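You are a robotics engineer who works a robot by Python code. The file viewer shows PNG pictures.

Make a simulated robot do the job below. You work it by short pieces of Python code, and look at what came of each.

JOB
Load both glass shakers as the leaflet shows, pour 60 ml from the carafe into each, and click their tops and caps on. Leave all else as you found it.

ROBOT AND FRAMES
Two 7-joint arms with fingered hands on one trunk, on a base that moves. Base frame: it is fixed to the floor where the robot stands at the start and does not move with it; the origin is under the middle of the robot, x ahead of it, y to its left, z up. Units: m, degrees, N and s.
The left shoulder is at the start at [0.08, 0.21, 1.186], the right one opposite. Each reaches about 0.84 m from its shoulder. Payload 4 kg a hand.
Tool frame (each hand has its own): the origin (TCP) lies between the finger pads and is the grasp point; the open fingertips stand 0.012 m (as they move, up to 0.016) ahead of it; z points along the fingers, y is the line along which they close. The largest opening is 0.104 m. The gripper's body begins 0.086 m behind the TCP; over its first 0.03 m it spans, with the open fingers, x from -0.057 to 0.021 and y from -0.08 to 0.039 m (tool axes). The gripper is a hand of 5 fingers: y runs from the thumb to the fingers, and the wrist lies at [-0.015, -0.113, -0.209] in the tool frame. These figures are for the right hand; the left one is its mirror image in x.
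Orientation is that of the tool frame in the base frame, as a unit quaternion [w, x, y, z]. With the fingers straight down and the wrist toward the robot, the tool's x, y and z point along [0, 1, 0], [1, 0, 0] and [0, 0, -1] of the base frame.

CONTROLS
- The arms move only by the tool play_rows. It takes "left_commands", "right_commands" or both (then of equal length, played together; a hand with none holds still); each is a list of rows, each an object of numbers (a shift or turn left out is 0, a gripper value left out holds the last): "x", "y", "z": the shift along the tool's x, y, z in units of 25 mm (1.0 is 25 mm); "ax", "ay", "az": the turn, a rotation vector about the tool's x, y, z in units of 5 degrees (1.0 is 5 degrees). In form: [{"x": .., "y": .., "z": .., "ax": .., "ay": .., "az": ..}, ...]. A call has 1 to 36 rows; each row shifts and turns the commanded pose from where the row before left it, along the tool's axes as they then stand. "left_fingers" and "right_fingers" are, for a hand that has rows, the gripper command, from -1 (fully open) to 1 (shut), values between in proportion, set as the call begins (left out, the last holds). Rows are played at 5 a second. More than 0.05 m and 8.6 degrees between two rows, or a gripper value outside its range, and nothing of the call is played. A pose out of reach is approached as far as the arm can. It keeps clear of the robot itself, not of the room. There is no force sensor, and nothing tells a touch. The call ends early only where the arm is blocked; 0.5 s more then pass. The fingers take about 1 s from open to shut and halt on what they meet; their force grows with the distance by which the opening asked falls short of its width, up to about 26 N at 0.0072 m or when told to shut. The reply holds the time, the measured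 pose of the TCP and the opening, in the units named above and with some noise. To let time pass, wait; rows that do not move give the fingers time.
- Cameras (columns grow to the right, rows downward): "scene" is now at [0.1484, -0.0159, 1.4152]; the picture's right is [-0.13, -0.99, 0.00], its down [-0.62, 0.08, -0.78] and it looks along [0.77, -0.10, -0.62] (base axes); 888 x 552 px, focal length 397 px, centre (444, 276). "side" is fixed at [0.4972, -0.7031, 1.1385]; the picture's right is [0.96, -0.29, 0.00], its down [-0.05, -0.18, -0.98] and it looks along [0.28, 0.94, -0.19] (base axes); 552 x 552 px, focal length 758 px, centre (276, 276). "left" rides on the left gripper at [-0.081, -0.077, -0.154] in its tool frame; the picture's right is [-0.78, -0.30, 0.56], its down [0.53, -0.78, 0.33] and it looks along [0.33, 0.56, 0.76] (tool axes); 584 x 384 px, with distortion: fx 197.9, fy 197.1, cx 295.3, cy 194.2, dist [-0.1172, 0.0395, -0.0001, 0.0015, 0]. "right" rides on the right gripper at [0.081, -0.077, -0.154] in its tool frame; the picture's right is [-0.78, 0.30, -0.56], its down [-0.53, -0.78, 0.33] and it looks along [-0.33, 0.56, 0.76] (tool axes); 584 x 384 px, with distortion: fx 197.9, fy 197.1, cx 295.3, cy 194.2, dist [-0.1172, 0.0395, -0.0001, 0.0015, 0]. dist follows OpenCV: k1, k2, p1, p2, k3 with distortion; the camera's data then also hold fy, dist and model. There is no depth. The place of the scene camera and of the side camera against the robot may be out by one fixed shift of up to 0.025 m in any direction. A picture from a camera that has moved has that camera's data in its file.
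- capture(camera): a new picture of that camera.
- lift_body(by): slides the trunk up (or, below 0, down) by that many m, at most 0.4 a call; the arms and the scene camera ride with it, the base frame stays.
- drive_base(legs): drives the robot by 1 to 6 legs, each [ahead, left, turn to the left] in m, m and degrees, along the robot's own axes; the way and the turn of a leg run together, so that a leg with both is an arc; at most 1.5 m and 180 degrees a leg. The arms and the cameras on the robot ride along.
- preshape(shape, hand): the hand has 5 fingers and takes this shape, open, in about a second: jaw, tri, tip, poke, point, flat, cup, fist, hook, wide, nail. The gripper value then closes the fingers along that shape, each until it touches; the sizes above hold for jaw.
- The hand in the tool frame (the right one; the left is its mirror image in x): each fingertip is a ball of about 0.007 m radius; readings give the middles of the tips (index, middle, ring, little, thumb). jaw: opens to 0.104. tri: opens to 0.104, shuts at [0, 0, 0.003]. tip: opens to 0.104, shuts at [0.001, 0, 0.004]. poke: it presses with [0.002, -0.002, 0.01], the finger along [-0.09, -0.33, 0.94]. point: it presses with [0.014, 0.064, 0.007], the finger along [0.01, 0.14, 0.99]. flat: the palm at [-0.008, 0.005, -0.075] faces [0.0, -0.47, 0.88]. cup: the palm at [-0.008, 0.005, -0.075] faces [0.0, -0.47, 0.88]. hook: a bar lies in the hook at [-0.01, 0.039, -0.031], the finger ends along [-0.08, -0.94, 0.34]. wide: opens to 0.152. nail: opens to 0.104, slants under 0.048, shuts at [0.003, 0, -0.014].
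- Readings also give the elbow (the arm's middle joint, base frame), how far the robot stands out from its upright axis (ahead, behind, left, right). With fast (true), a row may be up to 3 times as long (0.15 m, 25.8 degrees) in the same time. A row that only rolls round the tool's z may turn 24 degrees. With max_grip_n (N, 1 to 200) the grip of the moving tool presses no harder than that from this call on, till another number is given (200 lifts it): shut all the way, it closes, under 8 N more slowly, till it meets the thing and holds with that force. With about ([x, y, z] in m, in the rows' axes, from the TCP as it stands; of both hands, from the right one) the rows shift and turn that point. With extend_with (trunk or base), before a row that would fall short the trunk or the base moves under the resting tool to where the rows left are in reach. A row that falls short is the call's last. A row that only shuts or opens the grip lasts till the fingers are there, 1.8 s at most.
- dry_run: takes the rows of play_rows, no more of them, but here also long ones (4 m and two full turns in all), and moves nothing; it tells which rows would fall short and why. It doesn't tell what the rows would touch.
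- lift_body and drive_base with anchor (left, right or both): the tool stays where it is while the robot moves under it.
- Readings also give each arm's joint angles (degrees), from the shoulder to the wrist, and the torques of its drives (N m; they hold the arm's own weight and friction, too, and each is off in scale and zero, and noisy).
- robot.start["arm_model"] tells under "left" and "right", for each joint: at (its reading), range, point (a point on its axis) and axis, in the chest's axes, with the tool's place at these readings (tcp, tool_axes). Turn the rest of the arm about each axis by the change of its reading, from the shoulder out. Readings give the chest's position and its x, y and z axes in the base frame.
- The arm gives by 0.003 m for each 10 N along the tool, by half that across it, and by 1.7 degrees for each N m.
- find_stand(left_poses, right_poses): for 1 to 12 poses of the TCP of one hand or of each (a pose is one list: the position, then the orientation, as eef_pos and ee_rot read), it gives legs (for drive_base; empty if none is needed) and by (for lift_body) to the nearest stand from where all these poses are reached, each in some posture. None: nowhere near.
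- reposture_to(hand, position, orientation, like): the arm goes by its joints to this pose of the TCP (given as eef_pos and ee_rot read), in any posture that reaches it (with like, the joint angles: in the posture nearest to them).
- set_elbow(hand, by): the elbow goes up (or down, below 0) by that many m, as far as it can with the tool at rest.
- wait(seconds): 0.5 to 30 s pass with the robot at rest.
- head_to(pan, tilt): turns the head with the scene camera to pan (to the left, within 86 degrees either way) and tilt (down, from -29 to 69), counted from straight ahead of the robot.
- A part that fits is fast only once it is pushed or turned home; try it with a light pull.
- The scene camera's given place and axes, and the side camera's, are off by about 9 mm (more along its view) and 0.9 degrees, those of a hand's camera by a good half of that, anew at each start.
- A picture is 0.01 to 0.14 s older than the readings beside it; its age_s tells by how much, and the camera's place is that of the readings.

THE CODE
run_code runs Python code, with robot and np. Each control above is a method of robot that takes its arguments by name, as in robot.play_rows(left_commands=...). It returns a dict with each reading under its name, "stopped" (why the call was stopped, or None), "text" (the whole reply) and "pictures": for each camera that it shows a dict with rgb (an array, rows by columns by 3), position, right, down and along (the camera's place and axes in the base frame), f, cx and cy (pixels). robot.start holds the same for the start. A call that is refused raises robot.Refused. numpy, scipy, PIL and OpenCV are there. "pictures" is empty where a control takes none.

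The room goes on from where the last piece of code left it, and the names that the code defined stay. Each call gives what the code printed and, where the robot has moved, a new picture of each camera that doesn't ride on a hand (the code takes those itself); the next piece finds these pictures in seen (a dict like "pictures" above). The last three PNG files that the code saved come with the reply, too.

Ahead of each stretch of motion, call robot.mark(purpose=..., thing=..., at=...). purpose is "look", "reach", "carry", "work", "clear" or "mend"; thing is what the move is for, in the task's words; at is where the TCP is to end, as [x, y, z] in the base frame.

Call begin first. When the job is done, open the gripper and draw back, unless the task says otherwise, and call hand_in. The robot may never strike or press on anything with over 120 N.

Request:
begin()

```text
The code runs in /workdir/runs/start0.
clock: 0.0
left_eef_pos: [0.4903, 0.1897, 1.0082]
left_ee_rot: [-0.001, 0.707, 0.707, 0.0]
left_grip_width: 0.1039
left_shape: jaw
left_fingertips: [[-0.007, 0.0576, 0.0032], [0.0114, 0.0594, 0.0039], [0.0282, 0.0599, 0.0], [0.0431, 0.0565, -0.0193], [-0.0008, -0.0592, 0.0017]]
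left_joint angles: [-10.5, 40.2, 11.4, 113.4, -7.6, -115.4, -6.3]
left_joint torques: [0.27, 10.24, -0.5, 3.19, 0.08, 0.93, 0.12]
left_elbow: [0.2523, 0.1748, 0.9474]
right_eef_pos: [0.5266, -0.258, 1.0176]
right_ee_rot: [-0.001, 0.706, 0.708, 0.001]
right_grip_width: 0.1037
right_shape: jaw
right_fingertips: [[0.0067, 0.0577, 0.0032], [-0.0109, 0.0594, 0.0038], [-0.0281, 0.0589, 0.0003], [-0.0431, 0.0565, -0.019], [-0.0007, -0.059, 0.0024]]
right_joint angles: [7.9, 45.2, 3.8, 103.9, 4.6, -112.6, -8.3]
right_joint torques: [0.11, 12.99, -0.44, 4.26, 0.25, 0.84, 0.0]
right_elbow: [0.2793, -0.2368, 0.9601]
trunk travel left (down, up): [-0.561, 0.279]
robot x, y, heading: [0.0033, 0.0015, 0.0]
stands out: [0.602, 0.27, 0.285, 0.321]
chest position: [0.0032, -0.0007, 1.1843]
chest axes: [[1.0, 0.0, -0.0027], [0.0, 1.0, 0.0003], [0.0027, -0.0003, 1.0]]
head pan, tilt: [-7.7, 38.5]
at 0 s; pictures: scene, side
```

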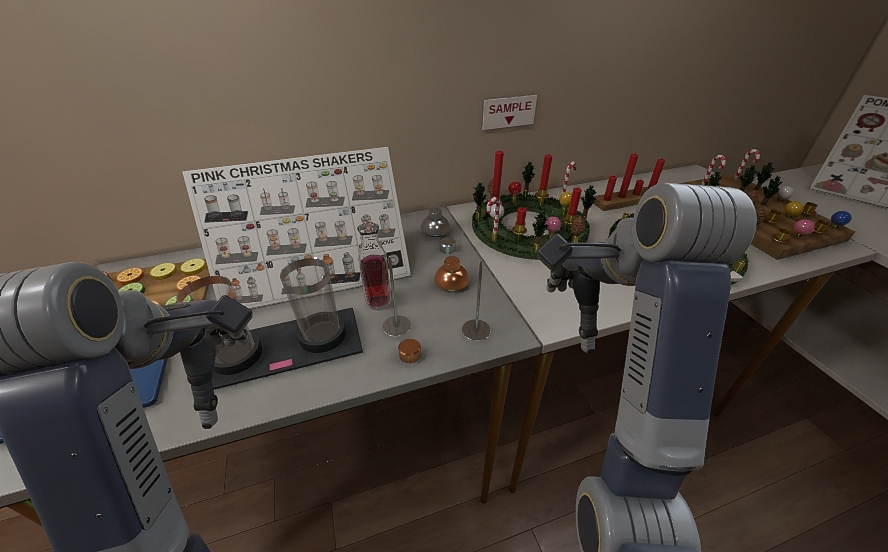

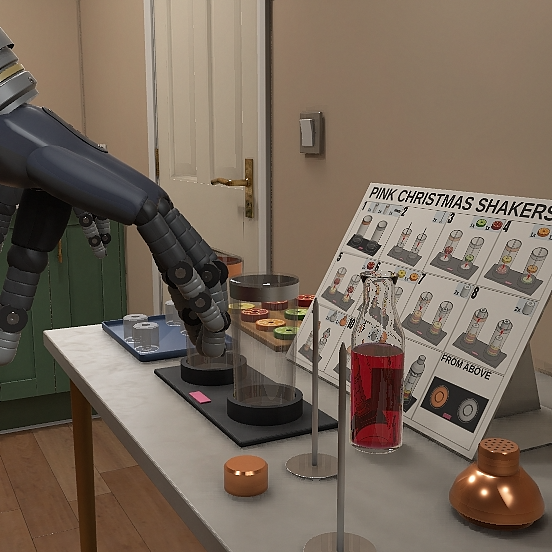

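```python
import numpy as np, json
from PIL import Image
print({k:v for k,v in robot.start.items() if k not in ('pictures','text')})
for k,p in robot.start['pictures'].items():
    print(k,{a:b for a,b in p.items() if a!='rgb'})
def save(p,name,box=None,s=1):
    im=Image.fromarray(np.asarray(p['rgb']).astype(np.uint8))
    if box: im=im.crop(box)
    if s!=1: im=im.resize((int(im.width*s),int(im.height*s)),Image.LANCZOS)
    im.save(name)
L=robot.capture(camera='left');R=robot.capture(camera='right')
print(L['text'])
save(L['pictures']['left'],'l.png',s=2);save(R['pictures']['right'],'r.png',s=2)
save(robot.start['pictures']['scene'],'s.png',box=(170,130,430,330),s=5)
```

```text
{'stopped': None, 'clock': 0.0, 'left_eef_pos': [0.4903, 0.1897, 1.0082], 'left_ee_rot': [-0.001, 0.707, 0.707, 0.0], 'left_grip_width': 0.1039, 'left_shape': 'jaw', 'left_fingertips': [[-0.007, 0.0576, 0.0032], [0.0114, 0.0594, 0.0039], [0.0282, 0.0599, 0.0], [0.0431, 0.0565, -0.0193], [-0.0008, -0.0592, 0.0017]], 'left_joint angles': [-10.5, 40.2, 11.4, 113.4, -7.6, -115.4, -6.3], 'left_joint torques': [0.27, 10.24, -0.5, 3.19, 0.08, 0.93, 0.12], 'left_elbow': [0.2523, 0.1748, 0.9474], 'right_eef_pos': [0.5266, -0.258, 1.0176], 'right_ee_rot': [-0.001, 0.706, 0.708, 0.001], 'right_grip_width': 0.1037, 'right_shape': 'jaw', 'right_fingertips': [[0.0067, 0.0577, 0.0032], [-0.0109, 0.0594, 0.0038], [-0.0281, 0.0589, 0.0003], [-0.0431, 0.0565, -0.019], [-0.0007, -0.059, 0.0024]], 'right_joint angles': [7.9, 45.2, 3.8, 103.9, 4.6, -112.6, -8.3], 'right_joint torques': [0.11, 12.99, -0.44, 4.26, 0.25, 0.84, 0.0], 'right_elbow': [0.2793, -0.2368, 0.9601], 'trunk travel left (down, up)': [-0.561, 0.279], 'robot x, y, heading': [0.0033, 0.0015, 0.0], 'stands out': [0.602, 0.27, 0.285, 0.321], 'chest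 position': [0.0032, -0.0007, 1.1843], 'chest axes': [[1.0, 0.0, -0.0027], [0.0, 1.0, 0.0003], [0.0027, -0.0003, 1.0]], 'head pan, tilt': [-7.7, 38.5], 'arm_model': {'left': {'at': [-10.46, 40.2, 11.37, 113.38, -7.61, -115.44, -6.34], 'range': [[-107.0, 107.0], [-66.0, 124.0], [-147.0, 147.0], [2.0, 147.0], [-164.0, 164.0], [-115.0, 115.0], [-172.0, 172.0]], 'point': [[0.0766, 0.2103, 0.0703], [0.0768, 0.2103, 0.0003], [0.1341, 0.1997, -0.0683], [0.2524, 0.1739, -0.241], [0.2782, 0.1852, -0.1471], [0.3709, 0.2056, 0.0335], [0.4133, 0.2056, -0.0223]], 'axis': [[-0.0027, 0.0003, 1.0], [-0.1815, -0.9834, -0.0002], [-0.6369, 0.1174, 0.762], [-0.0302, -0.9914, 0.1274], [-0.4544, -0.0999, -0.8852], [0.0879, -0.9939, 0.0671], [-0.6053, 0.0002, 0.796]], 'slides': [False, False, False, False, False, False, False], 'tcp': [0.4853, 0.1906, -0.1753], 'tool_axes': [[0.0, 1.0, -0.0003], [1.0, 0.0, 0.0044], [0.0044, -0.0003, -1.0]]}, 'right': {'at': [7.9, 45.23, 3.77, 103.94, 4.57, -112.57, -8.27], 'range': [[-107.0, 107.0], [-66.0, 124.0], [-147.0, 147.0], [2.0, 147.0], [-164.0, 164.0], [-115.0, 115.0], [-172.0, 172.0]], 'point': [[0.0766, -0.2097, 0.0704], [0.0768, -0.2097, 0.0004], [0.1402, -0.2185, -0.0628], [0.2746, -0.2358, -0.2245], [0.3051, -0.2459, -0.1319], [0.4061, -0.2731, 0.0433], [0.4485, -0.2731, -0.0124]], 'axis': [[0.0027, -0.0003, -1.0], [-0.1375, -0.9905, -0.0001], [0.7051, -0.0978, -0.7023], [-0.1829, -0.982, -0.047], [0.4949, -0.1333, 0.8586], [-0.1146, -0.9895, -0.0875], [0.6053, 0.0002, -0.796]], 'slides': [False, False, False, False, False, False, False], 'tcp': [0.5205, -0.258, -0.1654], 'tool_axes': [[0.0001, 1.0, 0.0004], [1.0, -0.0001, 0.0044], [0.0044, 0.0004, -1.0]]}}}
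scene {'position': array([ 0.1484, -0.0159,  1.4152]), 'right': array([-1.341e-01, -9.910e-01,  1.000e-04]), 'down': array([-0.6192,  0.0837, -0.7808]), 'along': array([ 0.7737, -0.1048, -0.6248]), 'f': 396.8, 'cx': 444.0, 'cy': 276.0, 'age_s': 0.048}
right {'position': array([ 0.4473, -0.1783,  1.1709]), 'right': array([ 0.2958, -0.7771,  0.5555]), 'down': array([-0.777 , -0.5341, -0.3331]), 'along': array([ 0.5556, -0.3332, -0.7618]), 'f': 197.9, 'cx': 295.3, 'cy': 194.2, 'fy': 197.1, 'dist': array([-1.172e-01,  3.950e-02, -1.000e-04,  1.500e-03,  0.000e+00]), 'model': 'radial', 'age_s': 0.047}
left {'position': array([0.4137, 0.1082, 1.1613]), 'right': array([-0.2961, -0.7754, -0.5578]), 'down': array([-0.7771,  0.5352, -0.3313]), 'along': array([ 0.5554,  0.3353, -0.761 ]), 'f': 197.9, 'cx': 295.3, 'cy': 194.2, 'fy': 197.1, 'dist': array([-1.172e-01,  3.950e-02, -1.000e-04,  1.500e-03,  0.000e+00]), 'model': 'radial', 'age_s': 0.054}
side {'position': array([ 0.4972, -0.7031,  1.1385]), 'right': array([ 0.9584, -0.2855,  0.    ]), 'down': array([-0.0532, -0.1788, -0.9825]), 'along': array([ 0.2805,  0.9416, -0.1865]), 'f': 758.3, 'cx': 276.0, 'cy': 276.0, 'age_s': 0.088}
taken
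at 0 s; pictures: l.png, r.png, s.png
```

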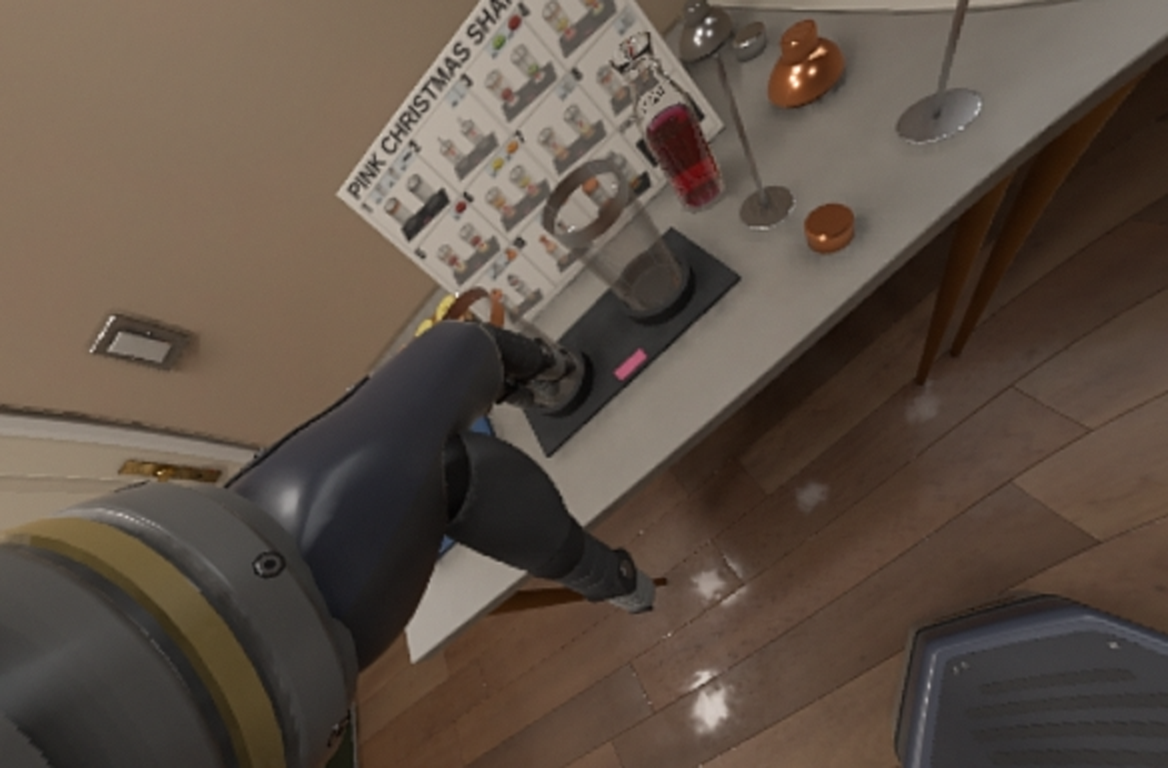

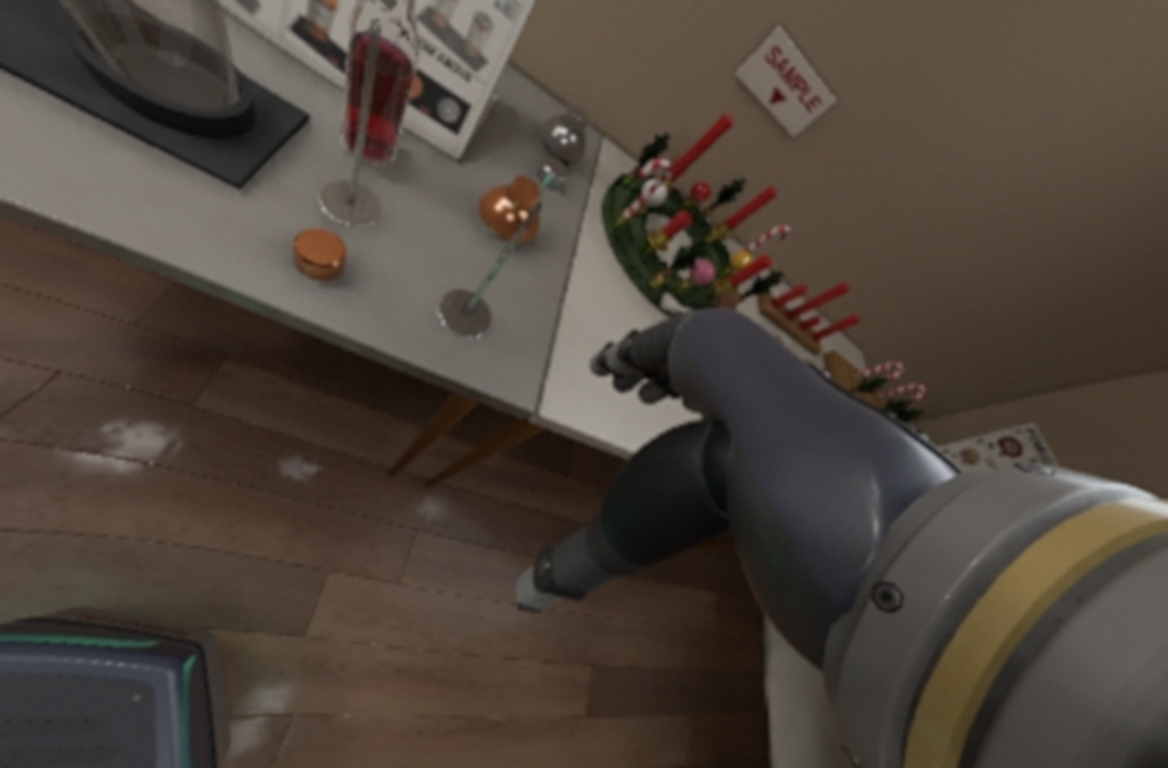

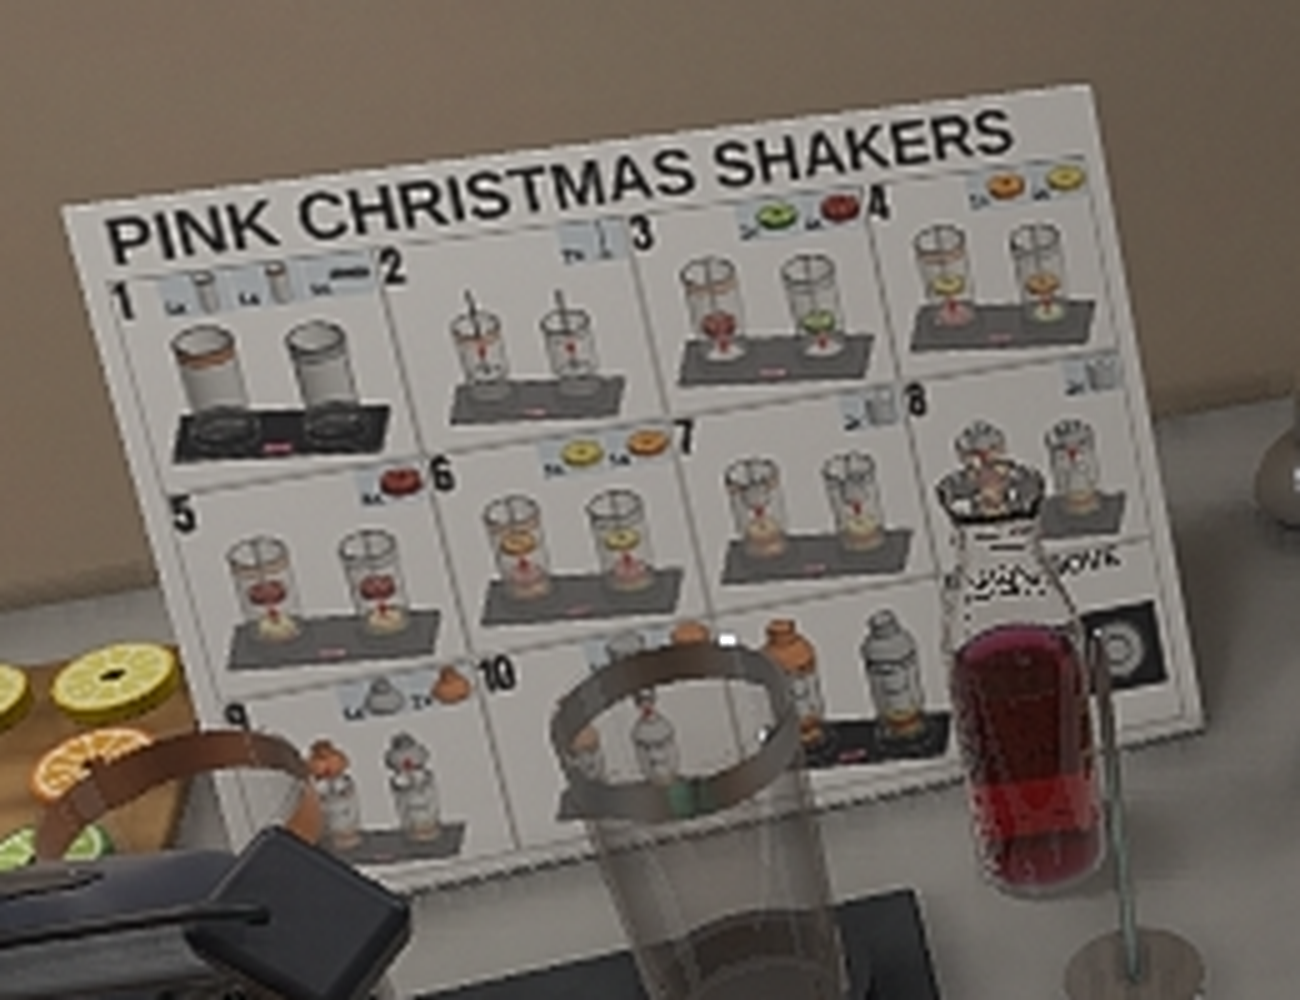

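```python
def multi(cam,n=8):
    ps=[robot.capture(camera=cam)['pictures'][cam] for i in range(n)]
    p=dict(ps[-1]); p['rgb']=np.mean([q['rgb'].astype(float) for q in ps],axis=0).round().astype(np.uint8)
    return p
S0=multi('scene',12);D0=multi('side',12)
save(D0,'a.png',box=(280,170,552,470),s=4.5)
save(D0,'b.png',box=(80,230,340,470),s=5)
save(S0,'c.png',box=(180,140,415,310),s=6)
```

```text
at 0 s; pictures: a.png, b.png, c.png
```

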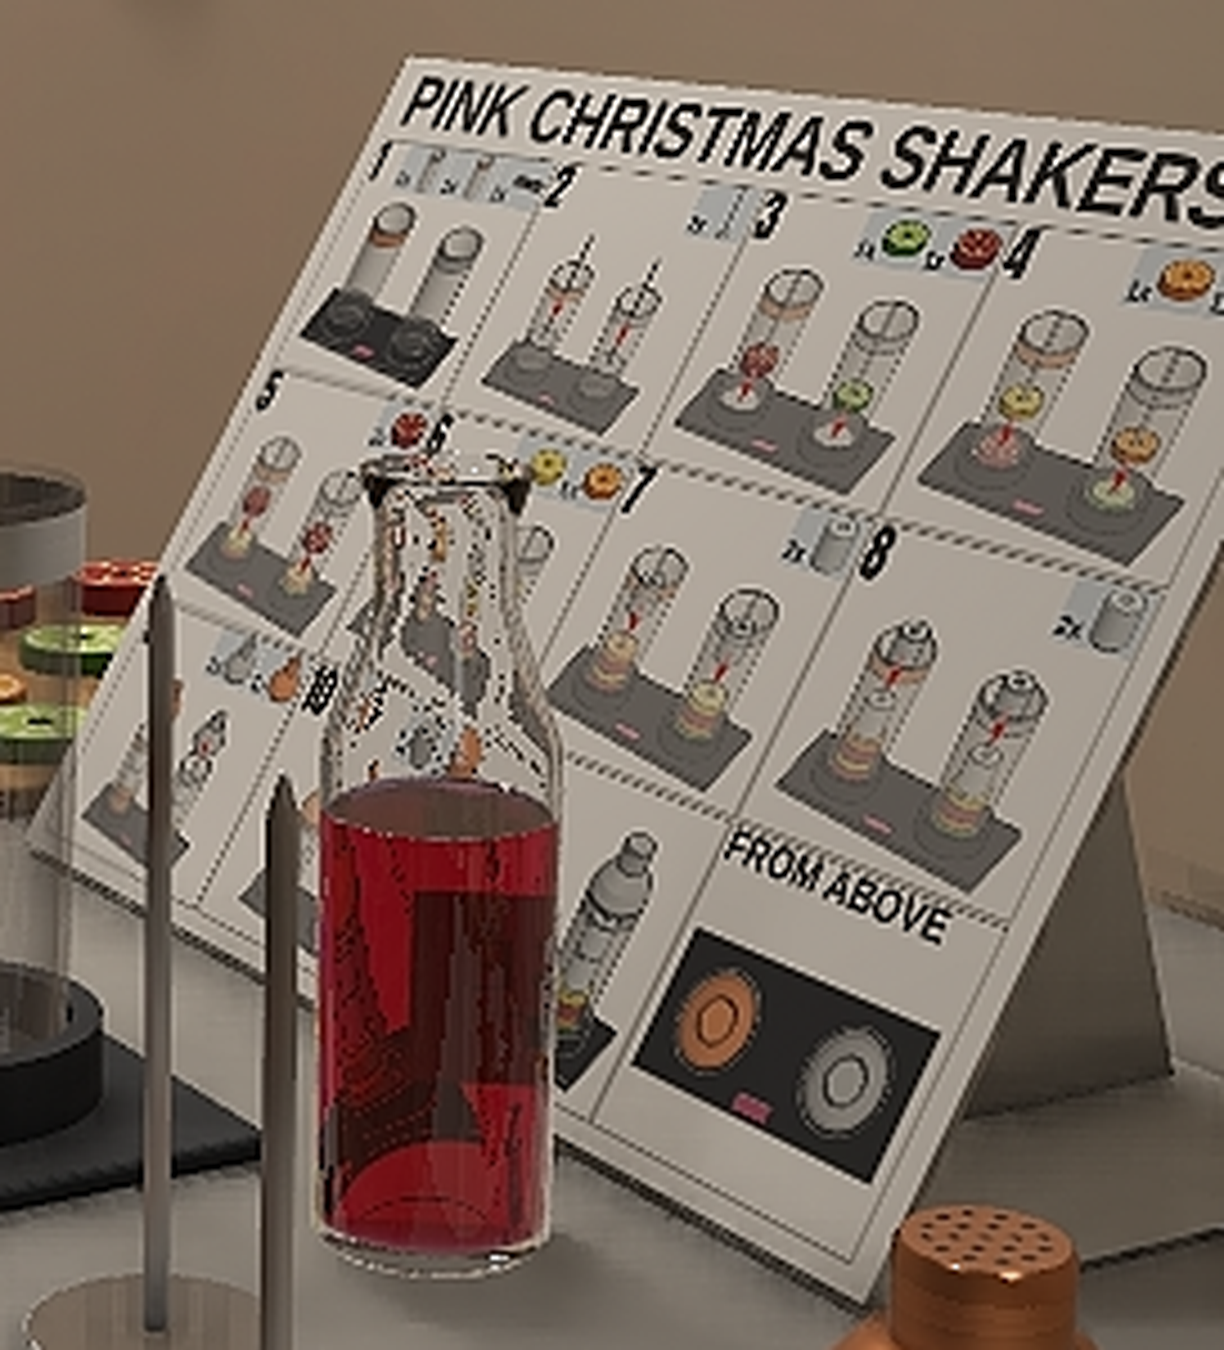

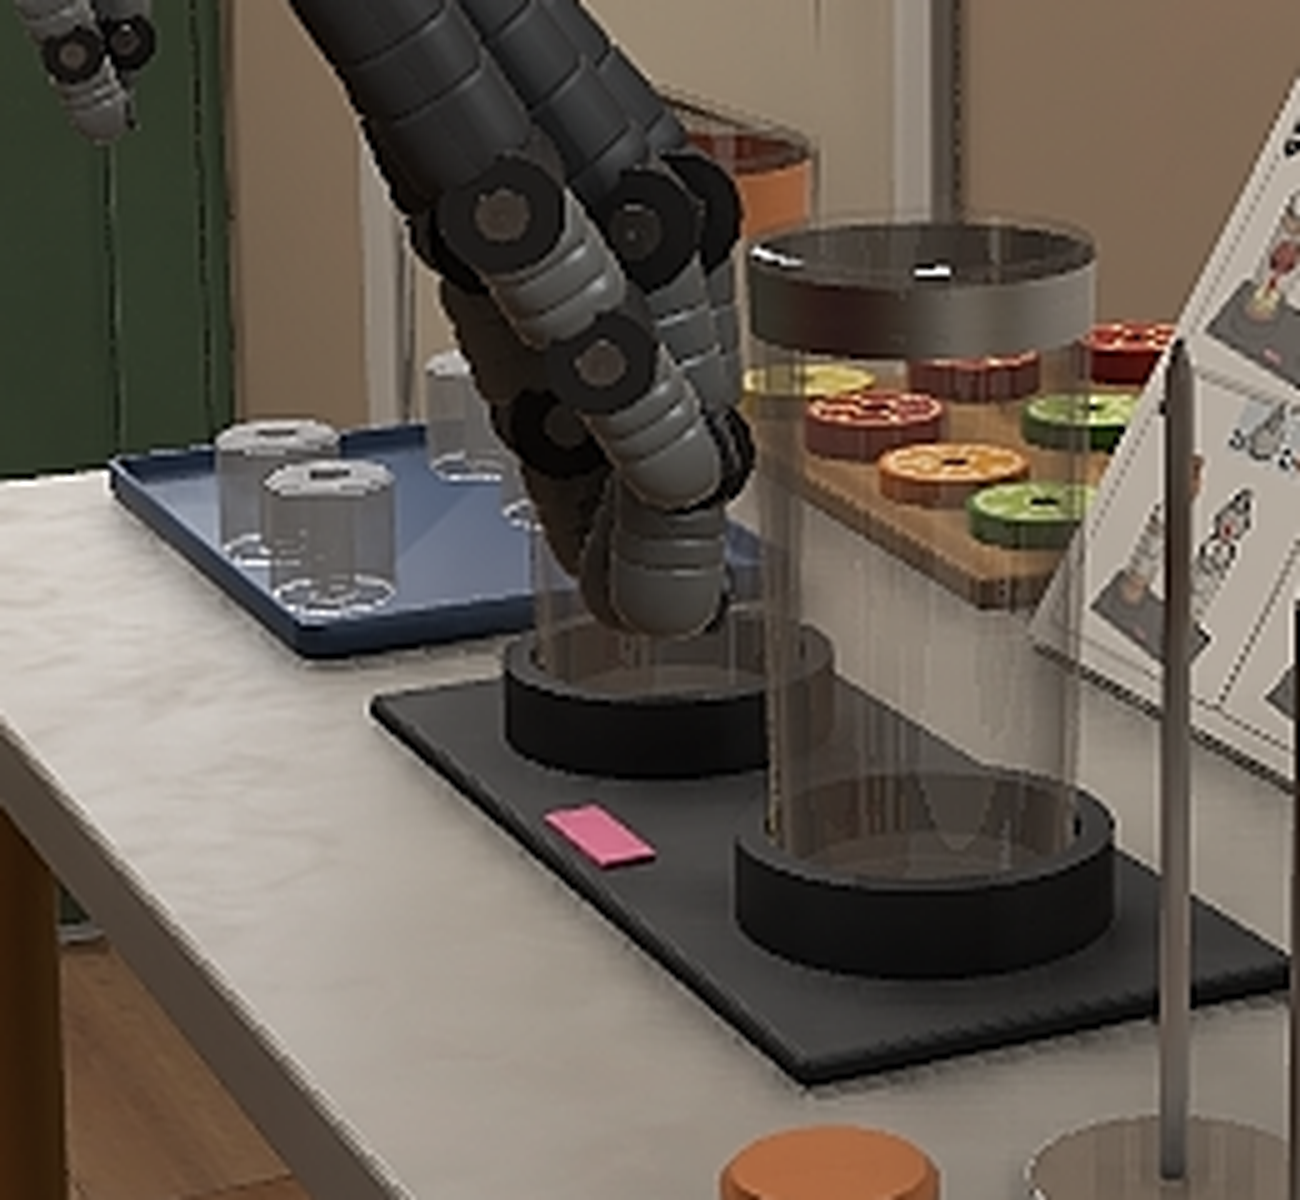

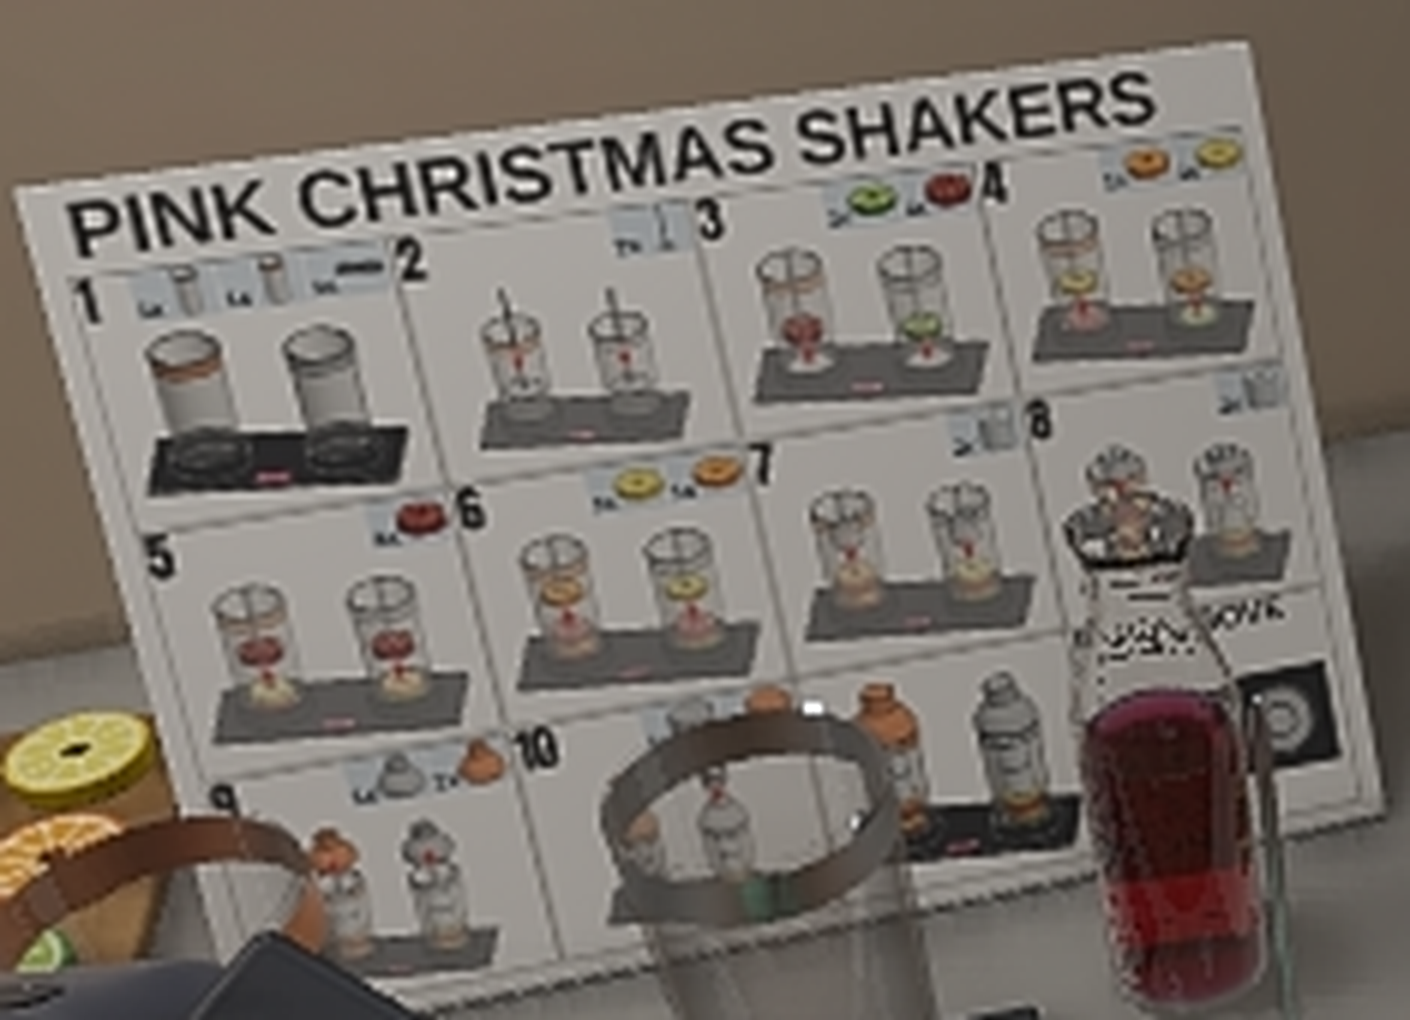

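```python
import cv2
from PIL import ImageDraw
from scipy.spatial.transform import Rotation as Rot
from scipy.optimize import least_squares
np.set_printoptions(precision=4,suppress=True,linewidth=150)
def camR(p): return np.array([p['right'],p['down'],p['along']],float)
def ray(p,u,v):
    if 'dist' in p and p['dist'] is not None:
        K=np.array([[p['f'],0,p['cx']],[0,p['fy'],p['cy']],[0,0,1]])
        xy=cv2.undistortPointsIter(np.array([[[u,v]]],float),K,np.array(p['dist'],float),None,None,(cv2.TERM_CRITERIA_COUNT|cv2.TERM_CRITERIA_EPS,100,1e-10))[0,0]
    else: xy=[(u-p['cx'])/p['f'],(v-p['cy'])/p['f']]
    d=camR(p).T@np.array([xy[0],xy[1],1.]); return np.array(p['position'],float),d/np.linalg.norm(d)
def proj(p,X):
    X=np.atleast_2d(X); c=(X-np.array(p['position']))@camR(p).T
    x=c[:,0]/c[:,2];y=c[:,1]/c[:,2]
    if 'dist' in p and p['dist'] is not None:
        k1,k2,p1,p2,k3=p['dist'];r2=x*x+y*y;g=1+k1*r2+k2*r2*r2+k3*r2**3
        x,y=x*g+2*p1*x*y+p2*(r2+2*x*x),y*g+p1*(r2+2*y*y)+2*p2*x*y
        return np.c_[p['f']*x+p['cx'],p['fy']*y+p['cy']]
    return np.c_[p['f']*x+p['cx'],p['f']*y+p['cy']]
def onz(p,u,v,z):
    o,d=ray(p,u,v);return o+d*(z-o[2])/d[2]
def tri(obs):
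    A=np.zeros((3,3));b=np.zeros(3);rs=[ray(*o) for o in obs]
    for o,d in rs:
        M=np.eye(3)-np.outer(d,d);A+=M;b+=M@o
    X=np.linalg.solve(A,b)
    return X,np.array([np.linalg.norm(np.cross(X-o,d)) for o,d in rs])
def zoom(p,name,box,s,pts=None,lines=None,grid=10,gamma=1.0):
    # pixel coordinates: pixel i covers [i,i+1]
    a=np.asarray(p['rgb']).astype(float)
    if gamma!=1: a=255*(a/255)**gamma
    im=Image.fromarray(a.astype(np.uint8)).crop(box)
    im=im.resize((int(im.width*s),int(im.height*s)),Image.BICUBIC)
    d=ImageDraw.Draw(im)
    if grid:
        for u in range((box[0]//grid+1)*grid,box[2],grid):
            d.line([((u-box[0])*s,0),((u-box[0])*s,8)],fill=(255,255,0));d.text(((u-box[0])*s-8,9),str(u),fill=(255,255,0))
        for v in range((box[1]//grid+1)*grid,box[3],grid):
            d.line([(0,(v-box[1])*s),(8,(v-box[1])*s)],fill=(255,255,0));d.text((10,(v-box[1])*s-5),str(v),fill=(255,255,0))
    if pts is not None:
        for u,v in np.atleast_2d(pts):
            x,y=(u-box[0])*s,(v-box[1])*s
            d.ellipse([x-1.5,y-1.5,x+1.5,y+1.5],fill=(0,255,255))
    if lines is not None:
        for l in lines:
            d.line([((u-box[0])*s,(v-box[1])*s) for u,v in l],fill=(0,255,0))
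    if name: im.save(name)
    return im
L0=multi('left',8);R0=multi('right',8)
zoom(S0,'a.png',(260,195,560,395),5)
zoom(D0,'b.png',(200,250,552,552),4)
zoom(S0,'c.png',(0,230,300,520),4)
```

```text
at 0 s; pictures: a.png, b.png, c.png
```

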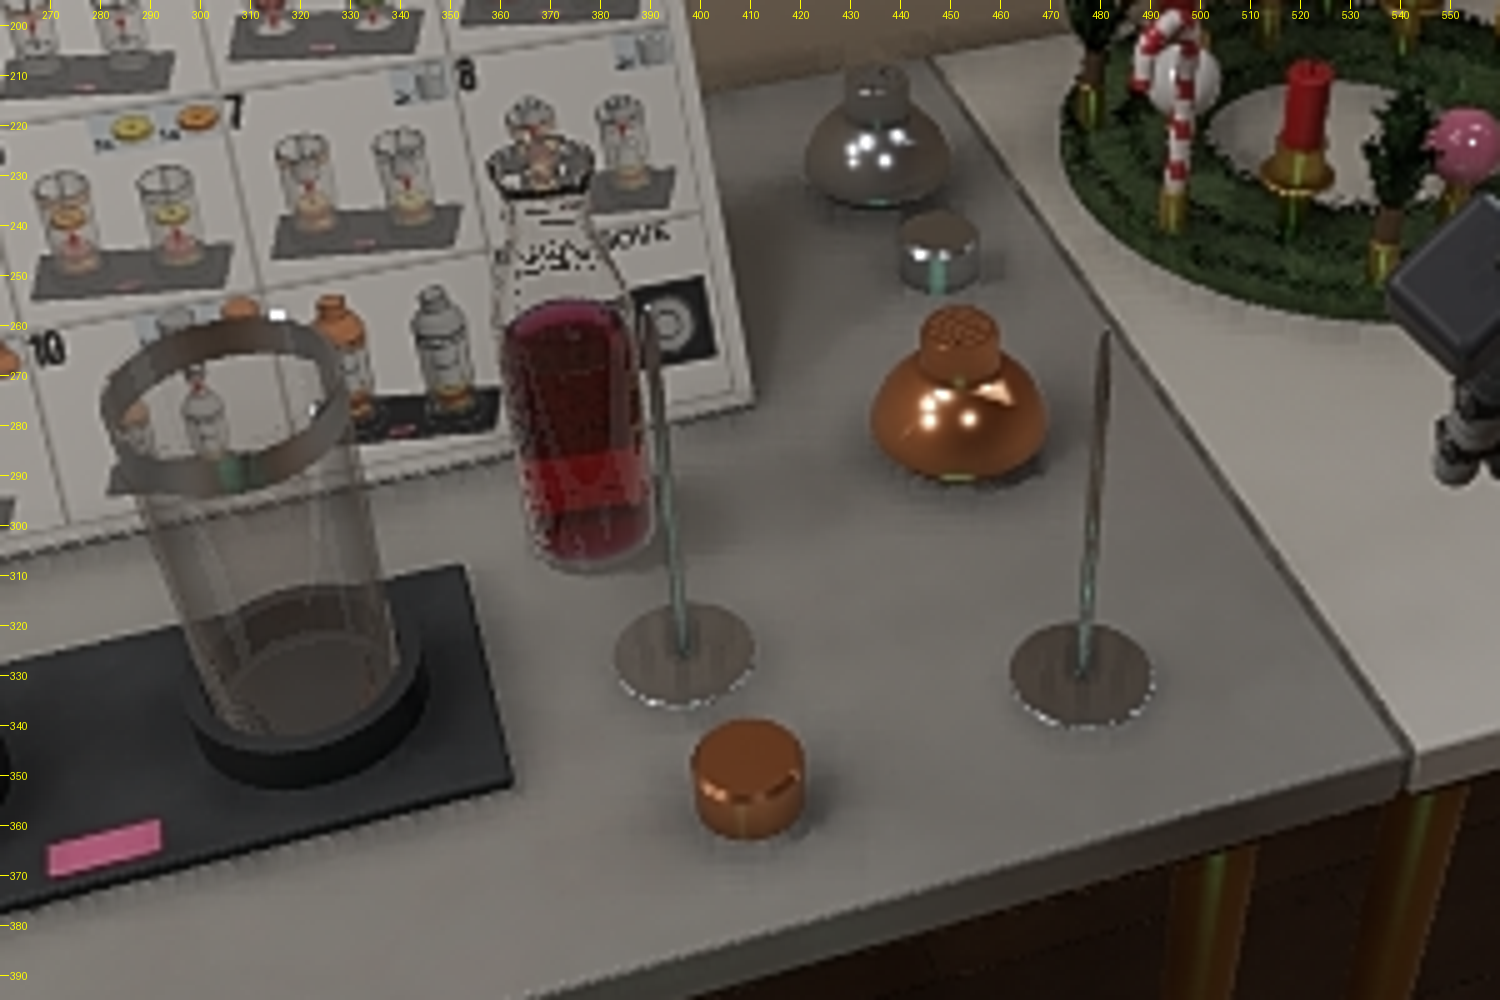

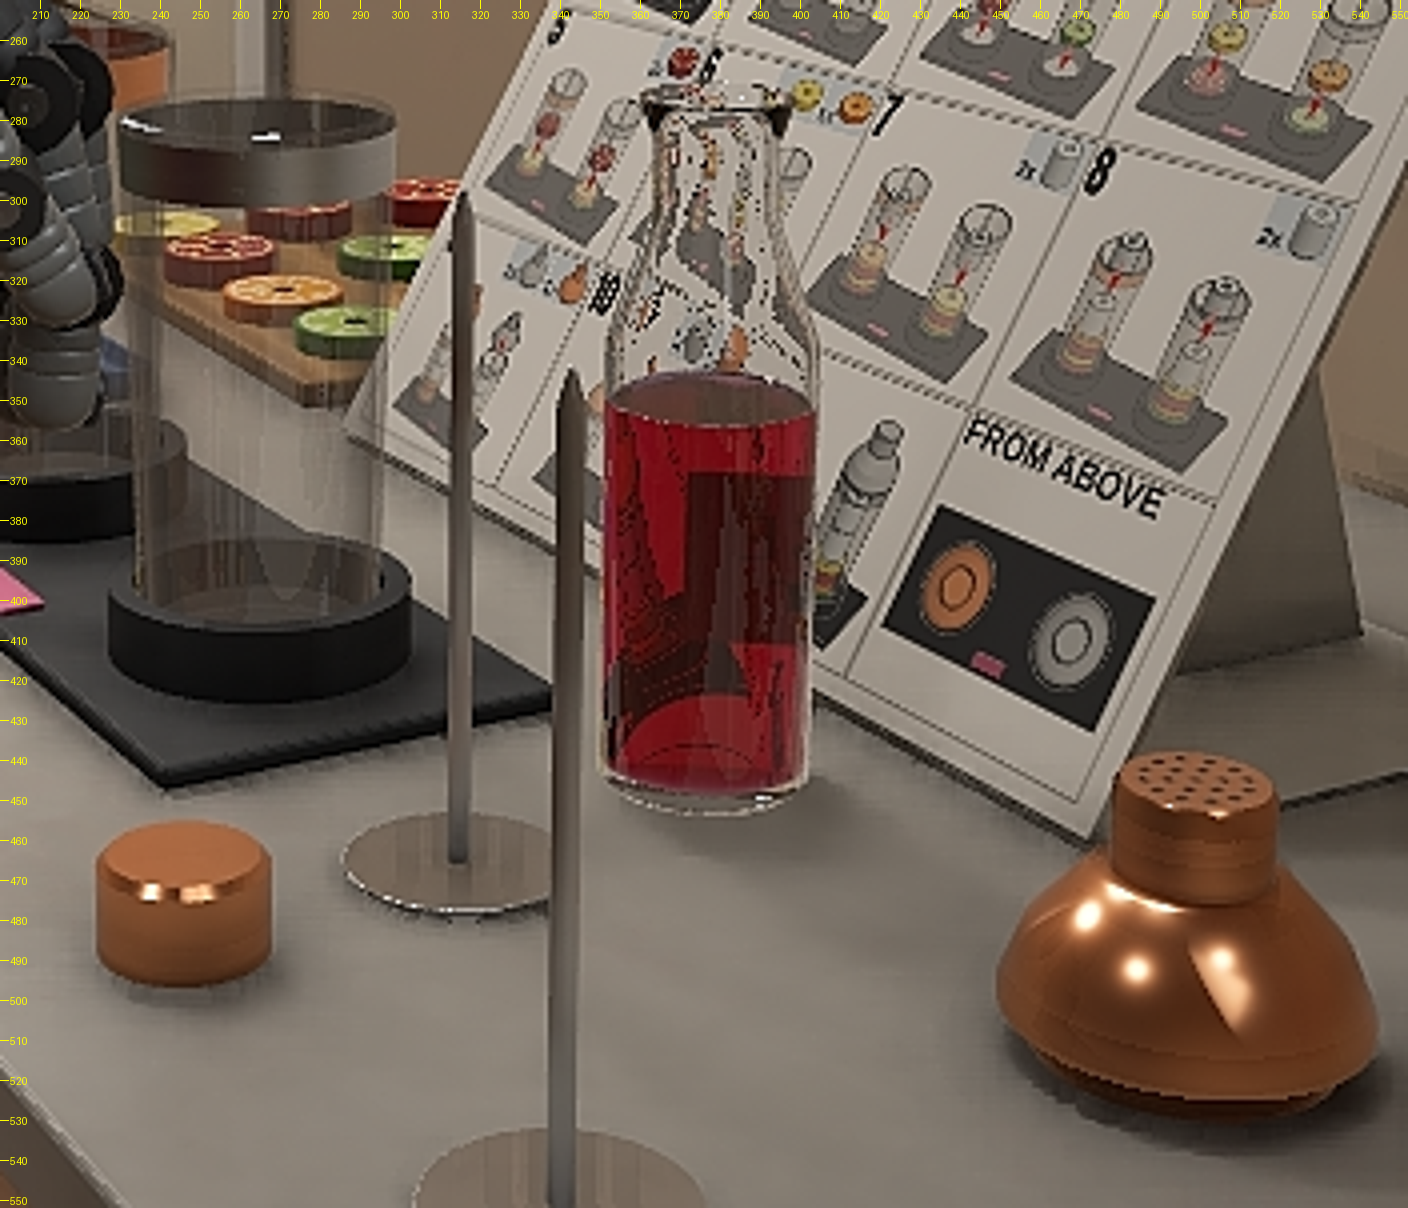

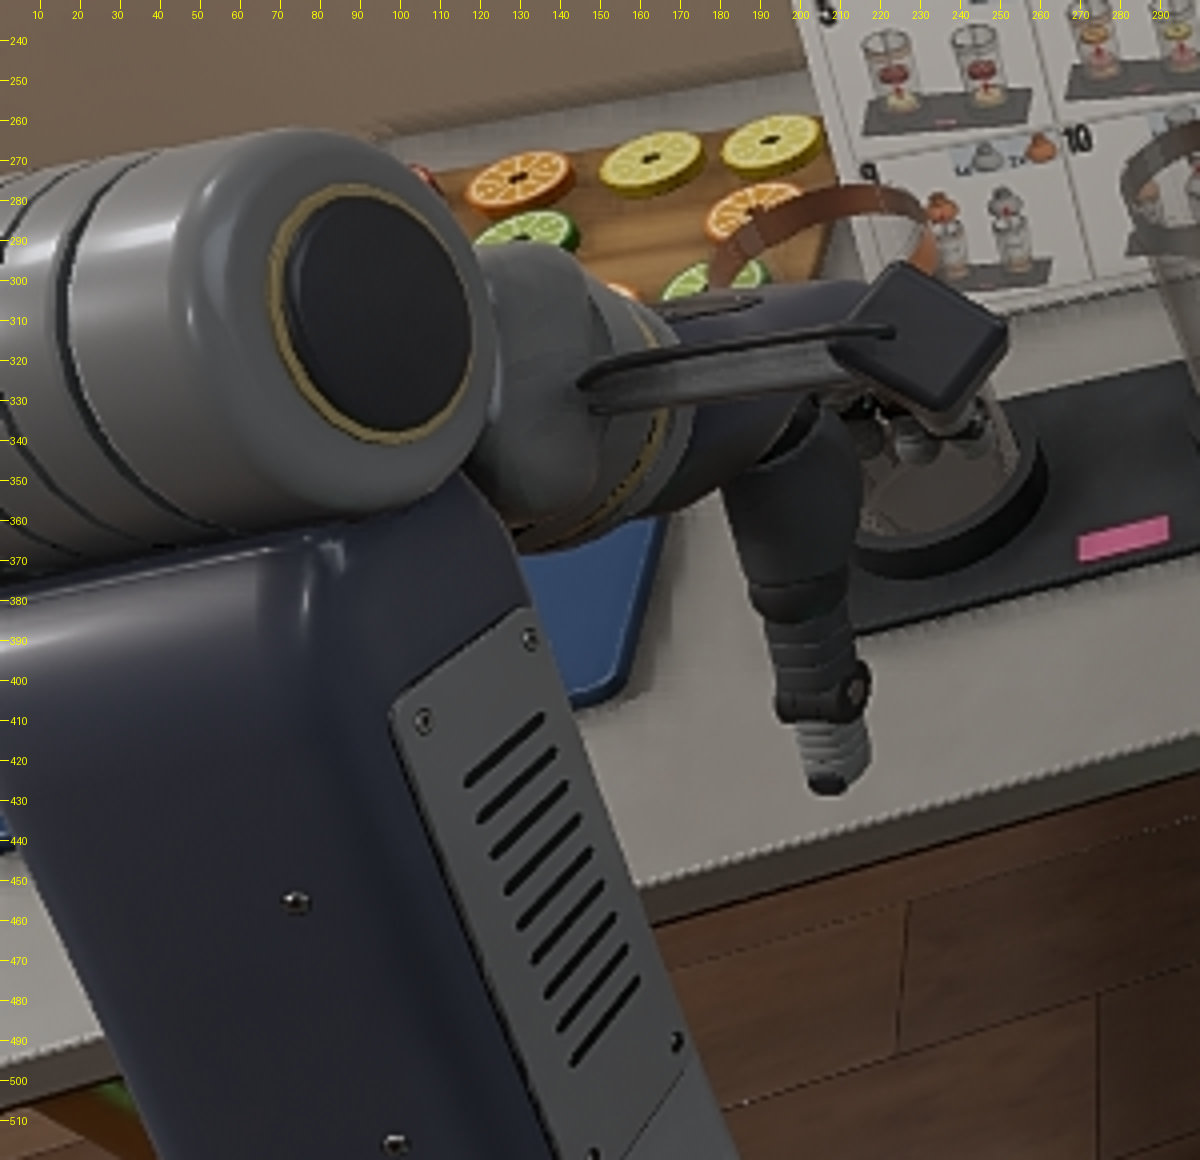

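```python
zoom(L0,'a.png',(250,0,520,240),5.5)
zoom(R0,'b.png',(60,0,320,230),5.5)
zoom(L0,'c.png',(150,0,400,250),5)
```

```text
at 0 s; pictures: a.png, b.png, c.png
```

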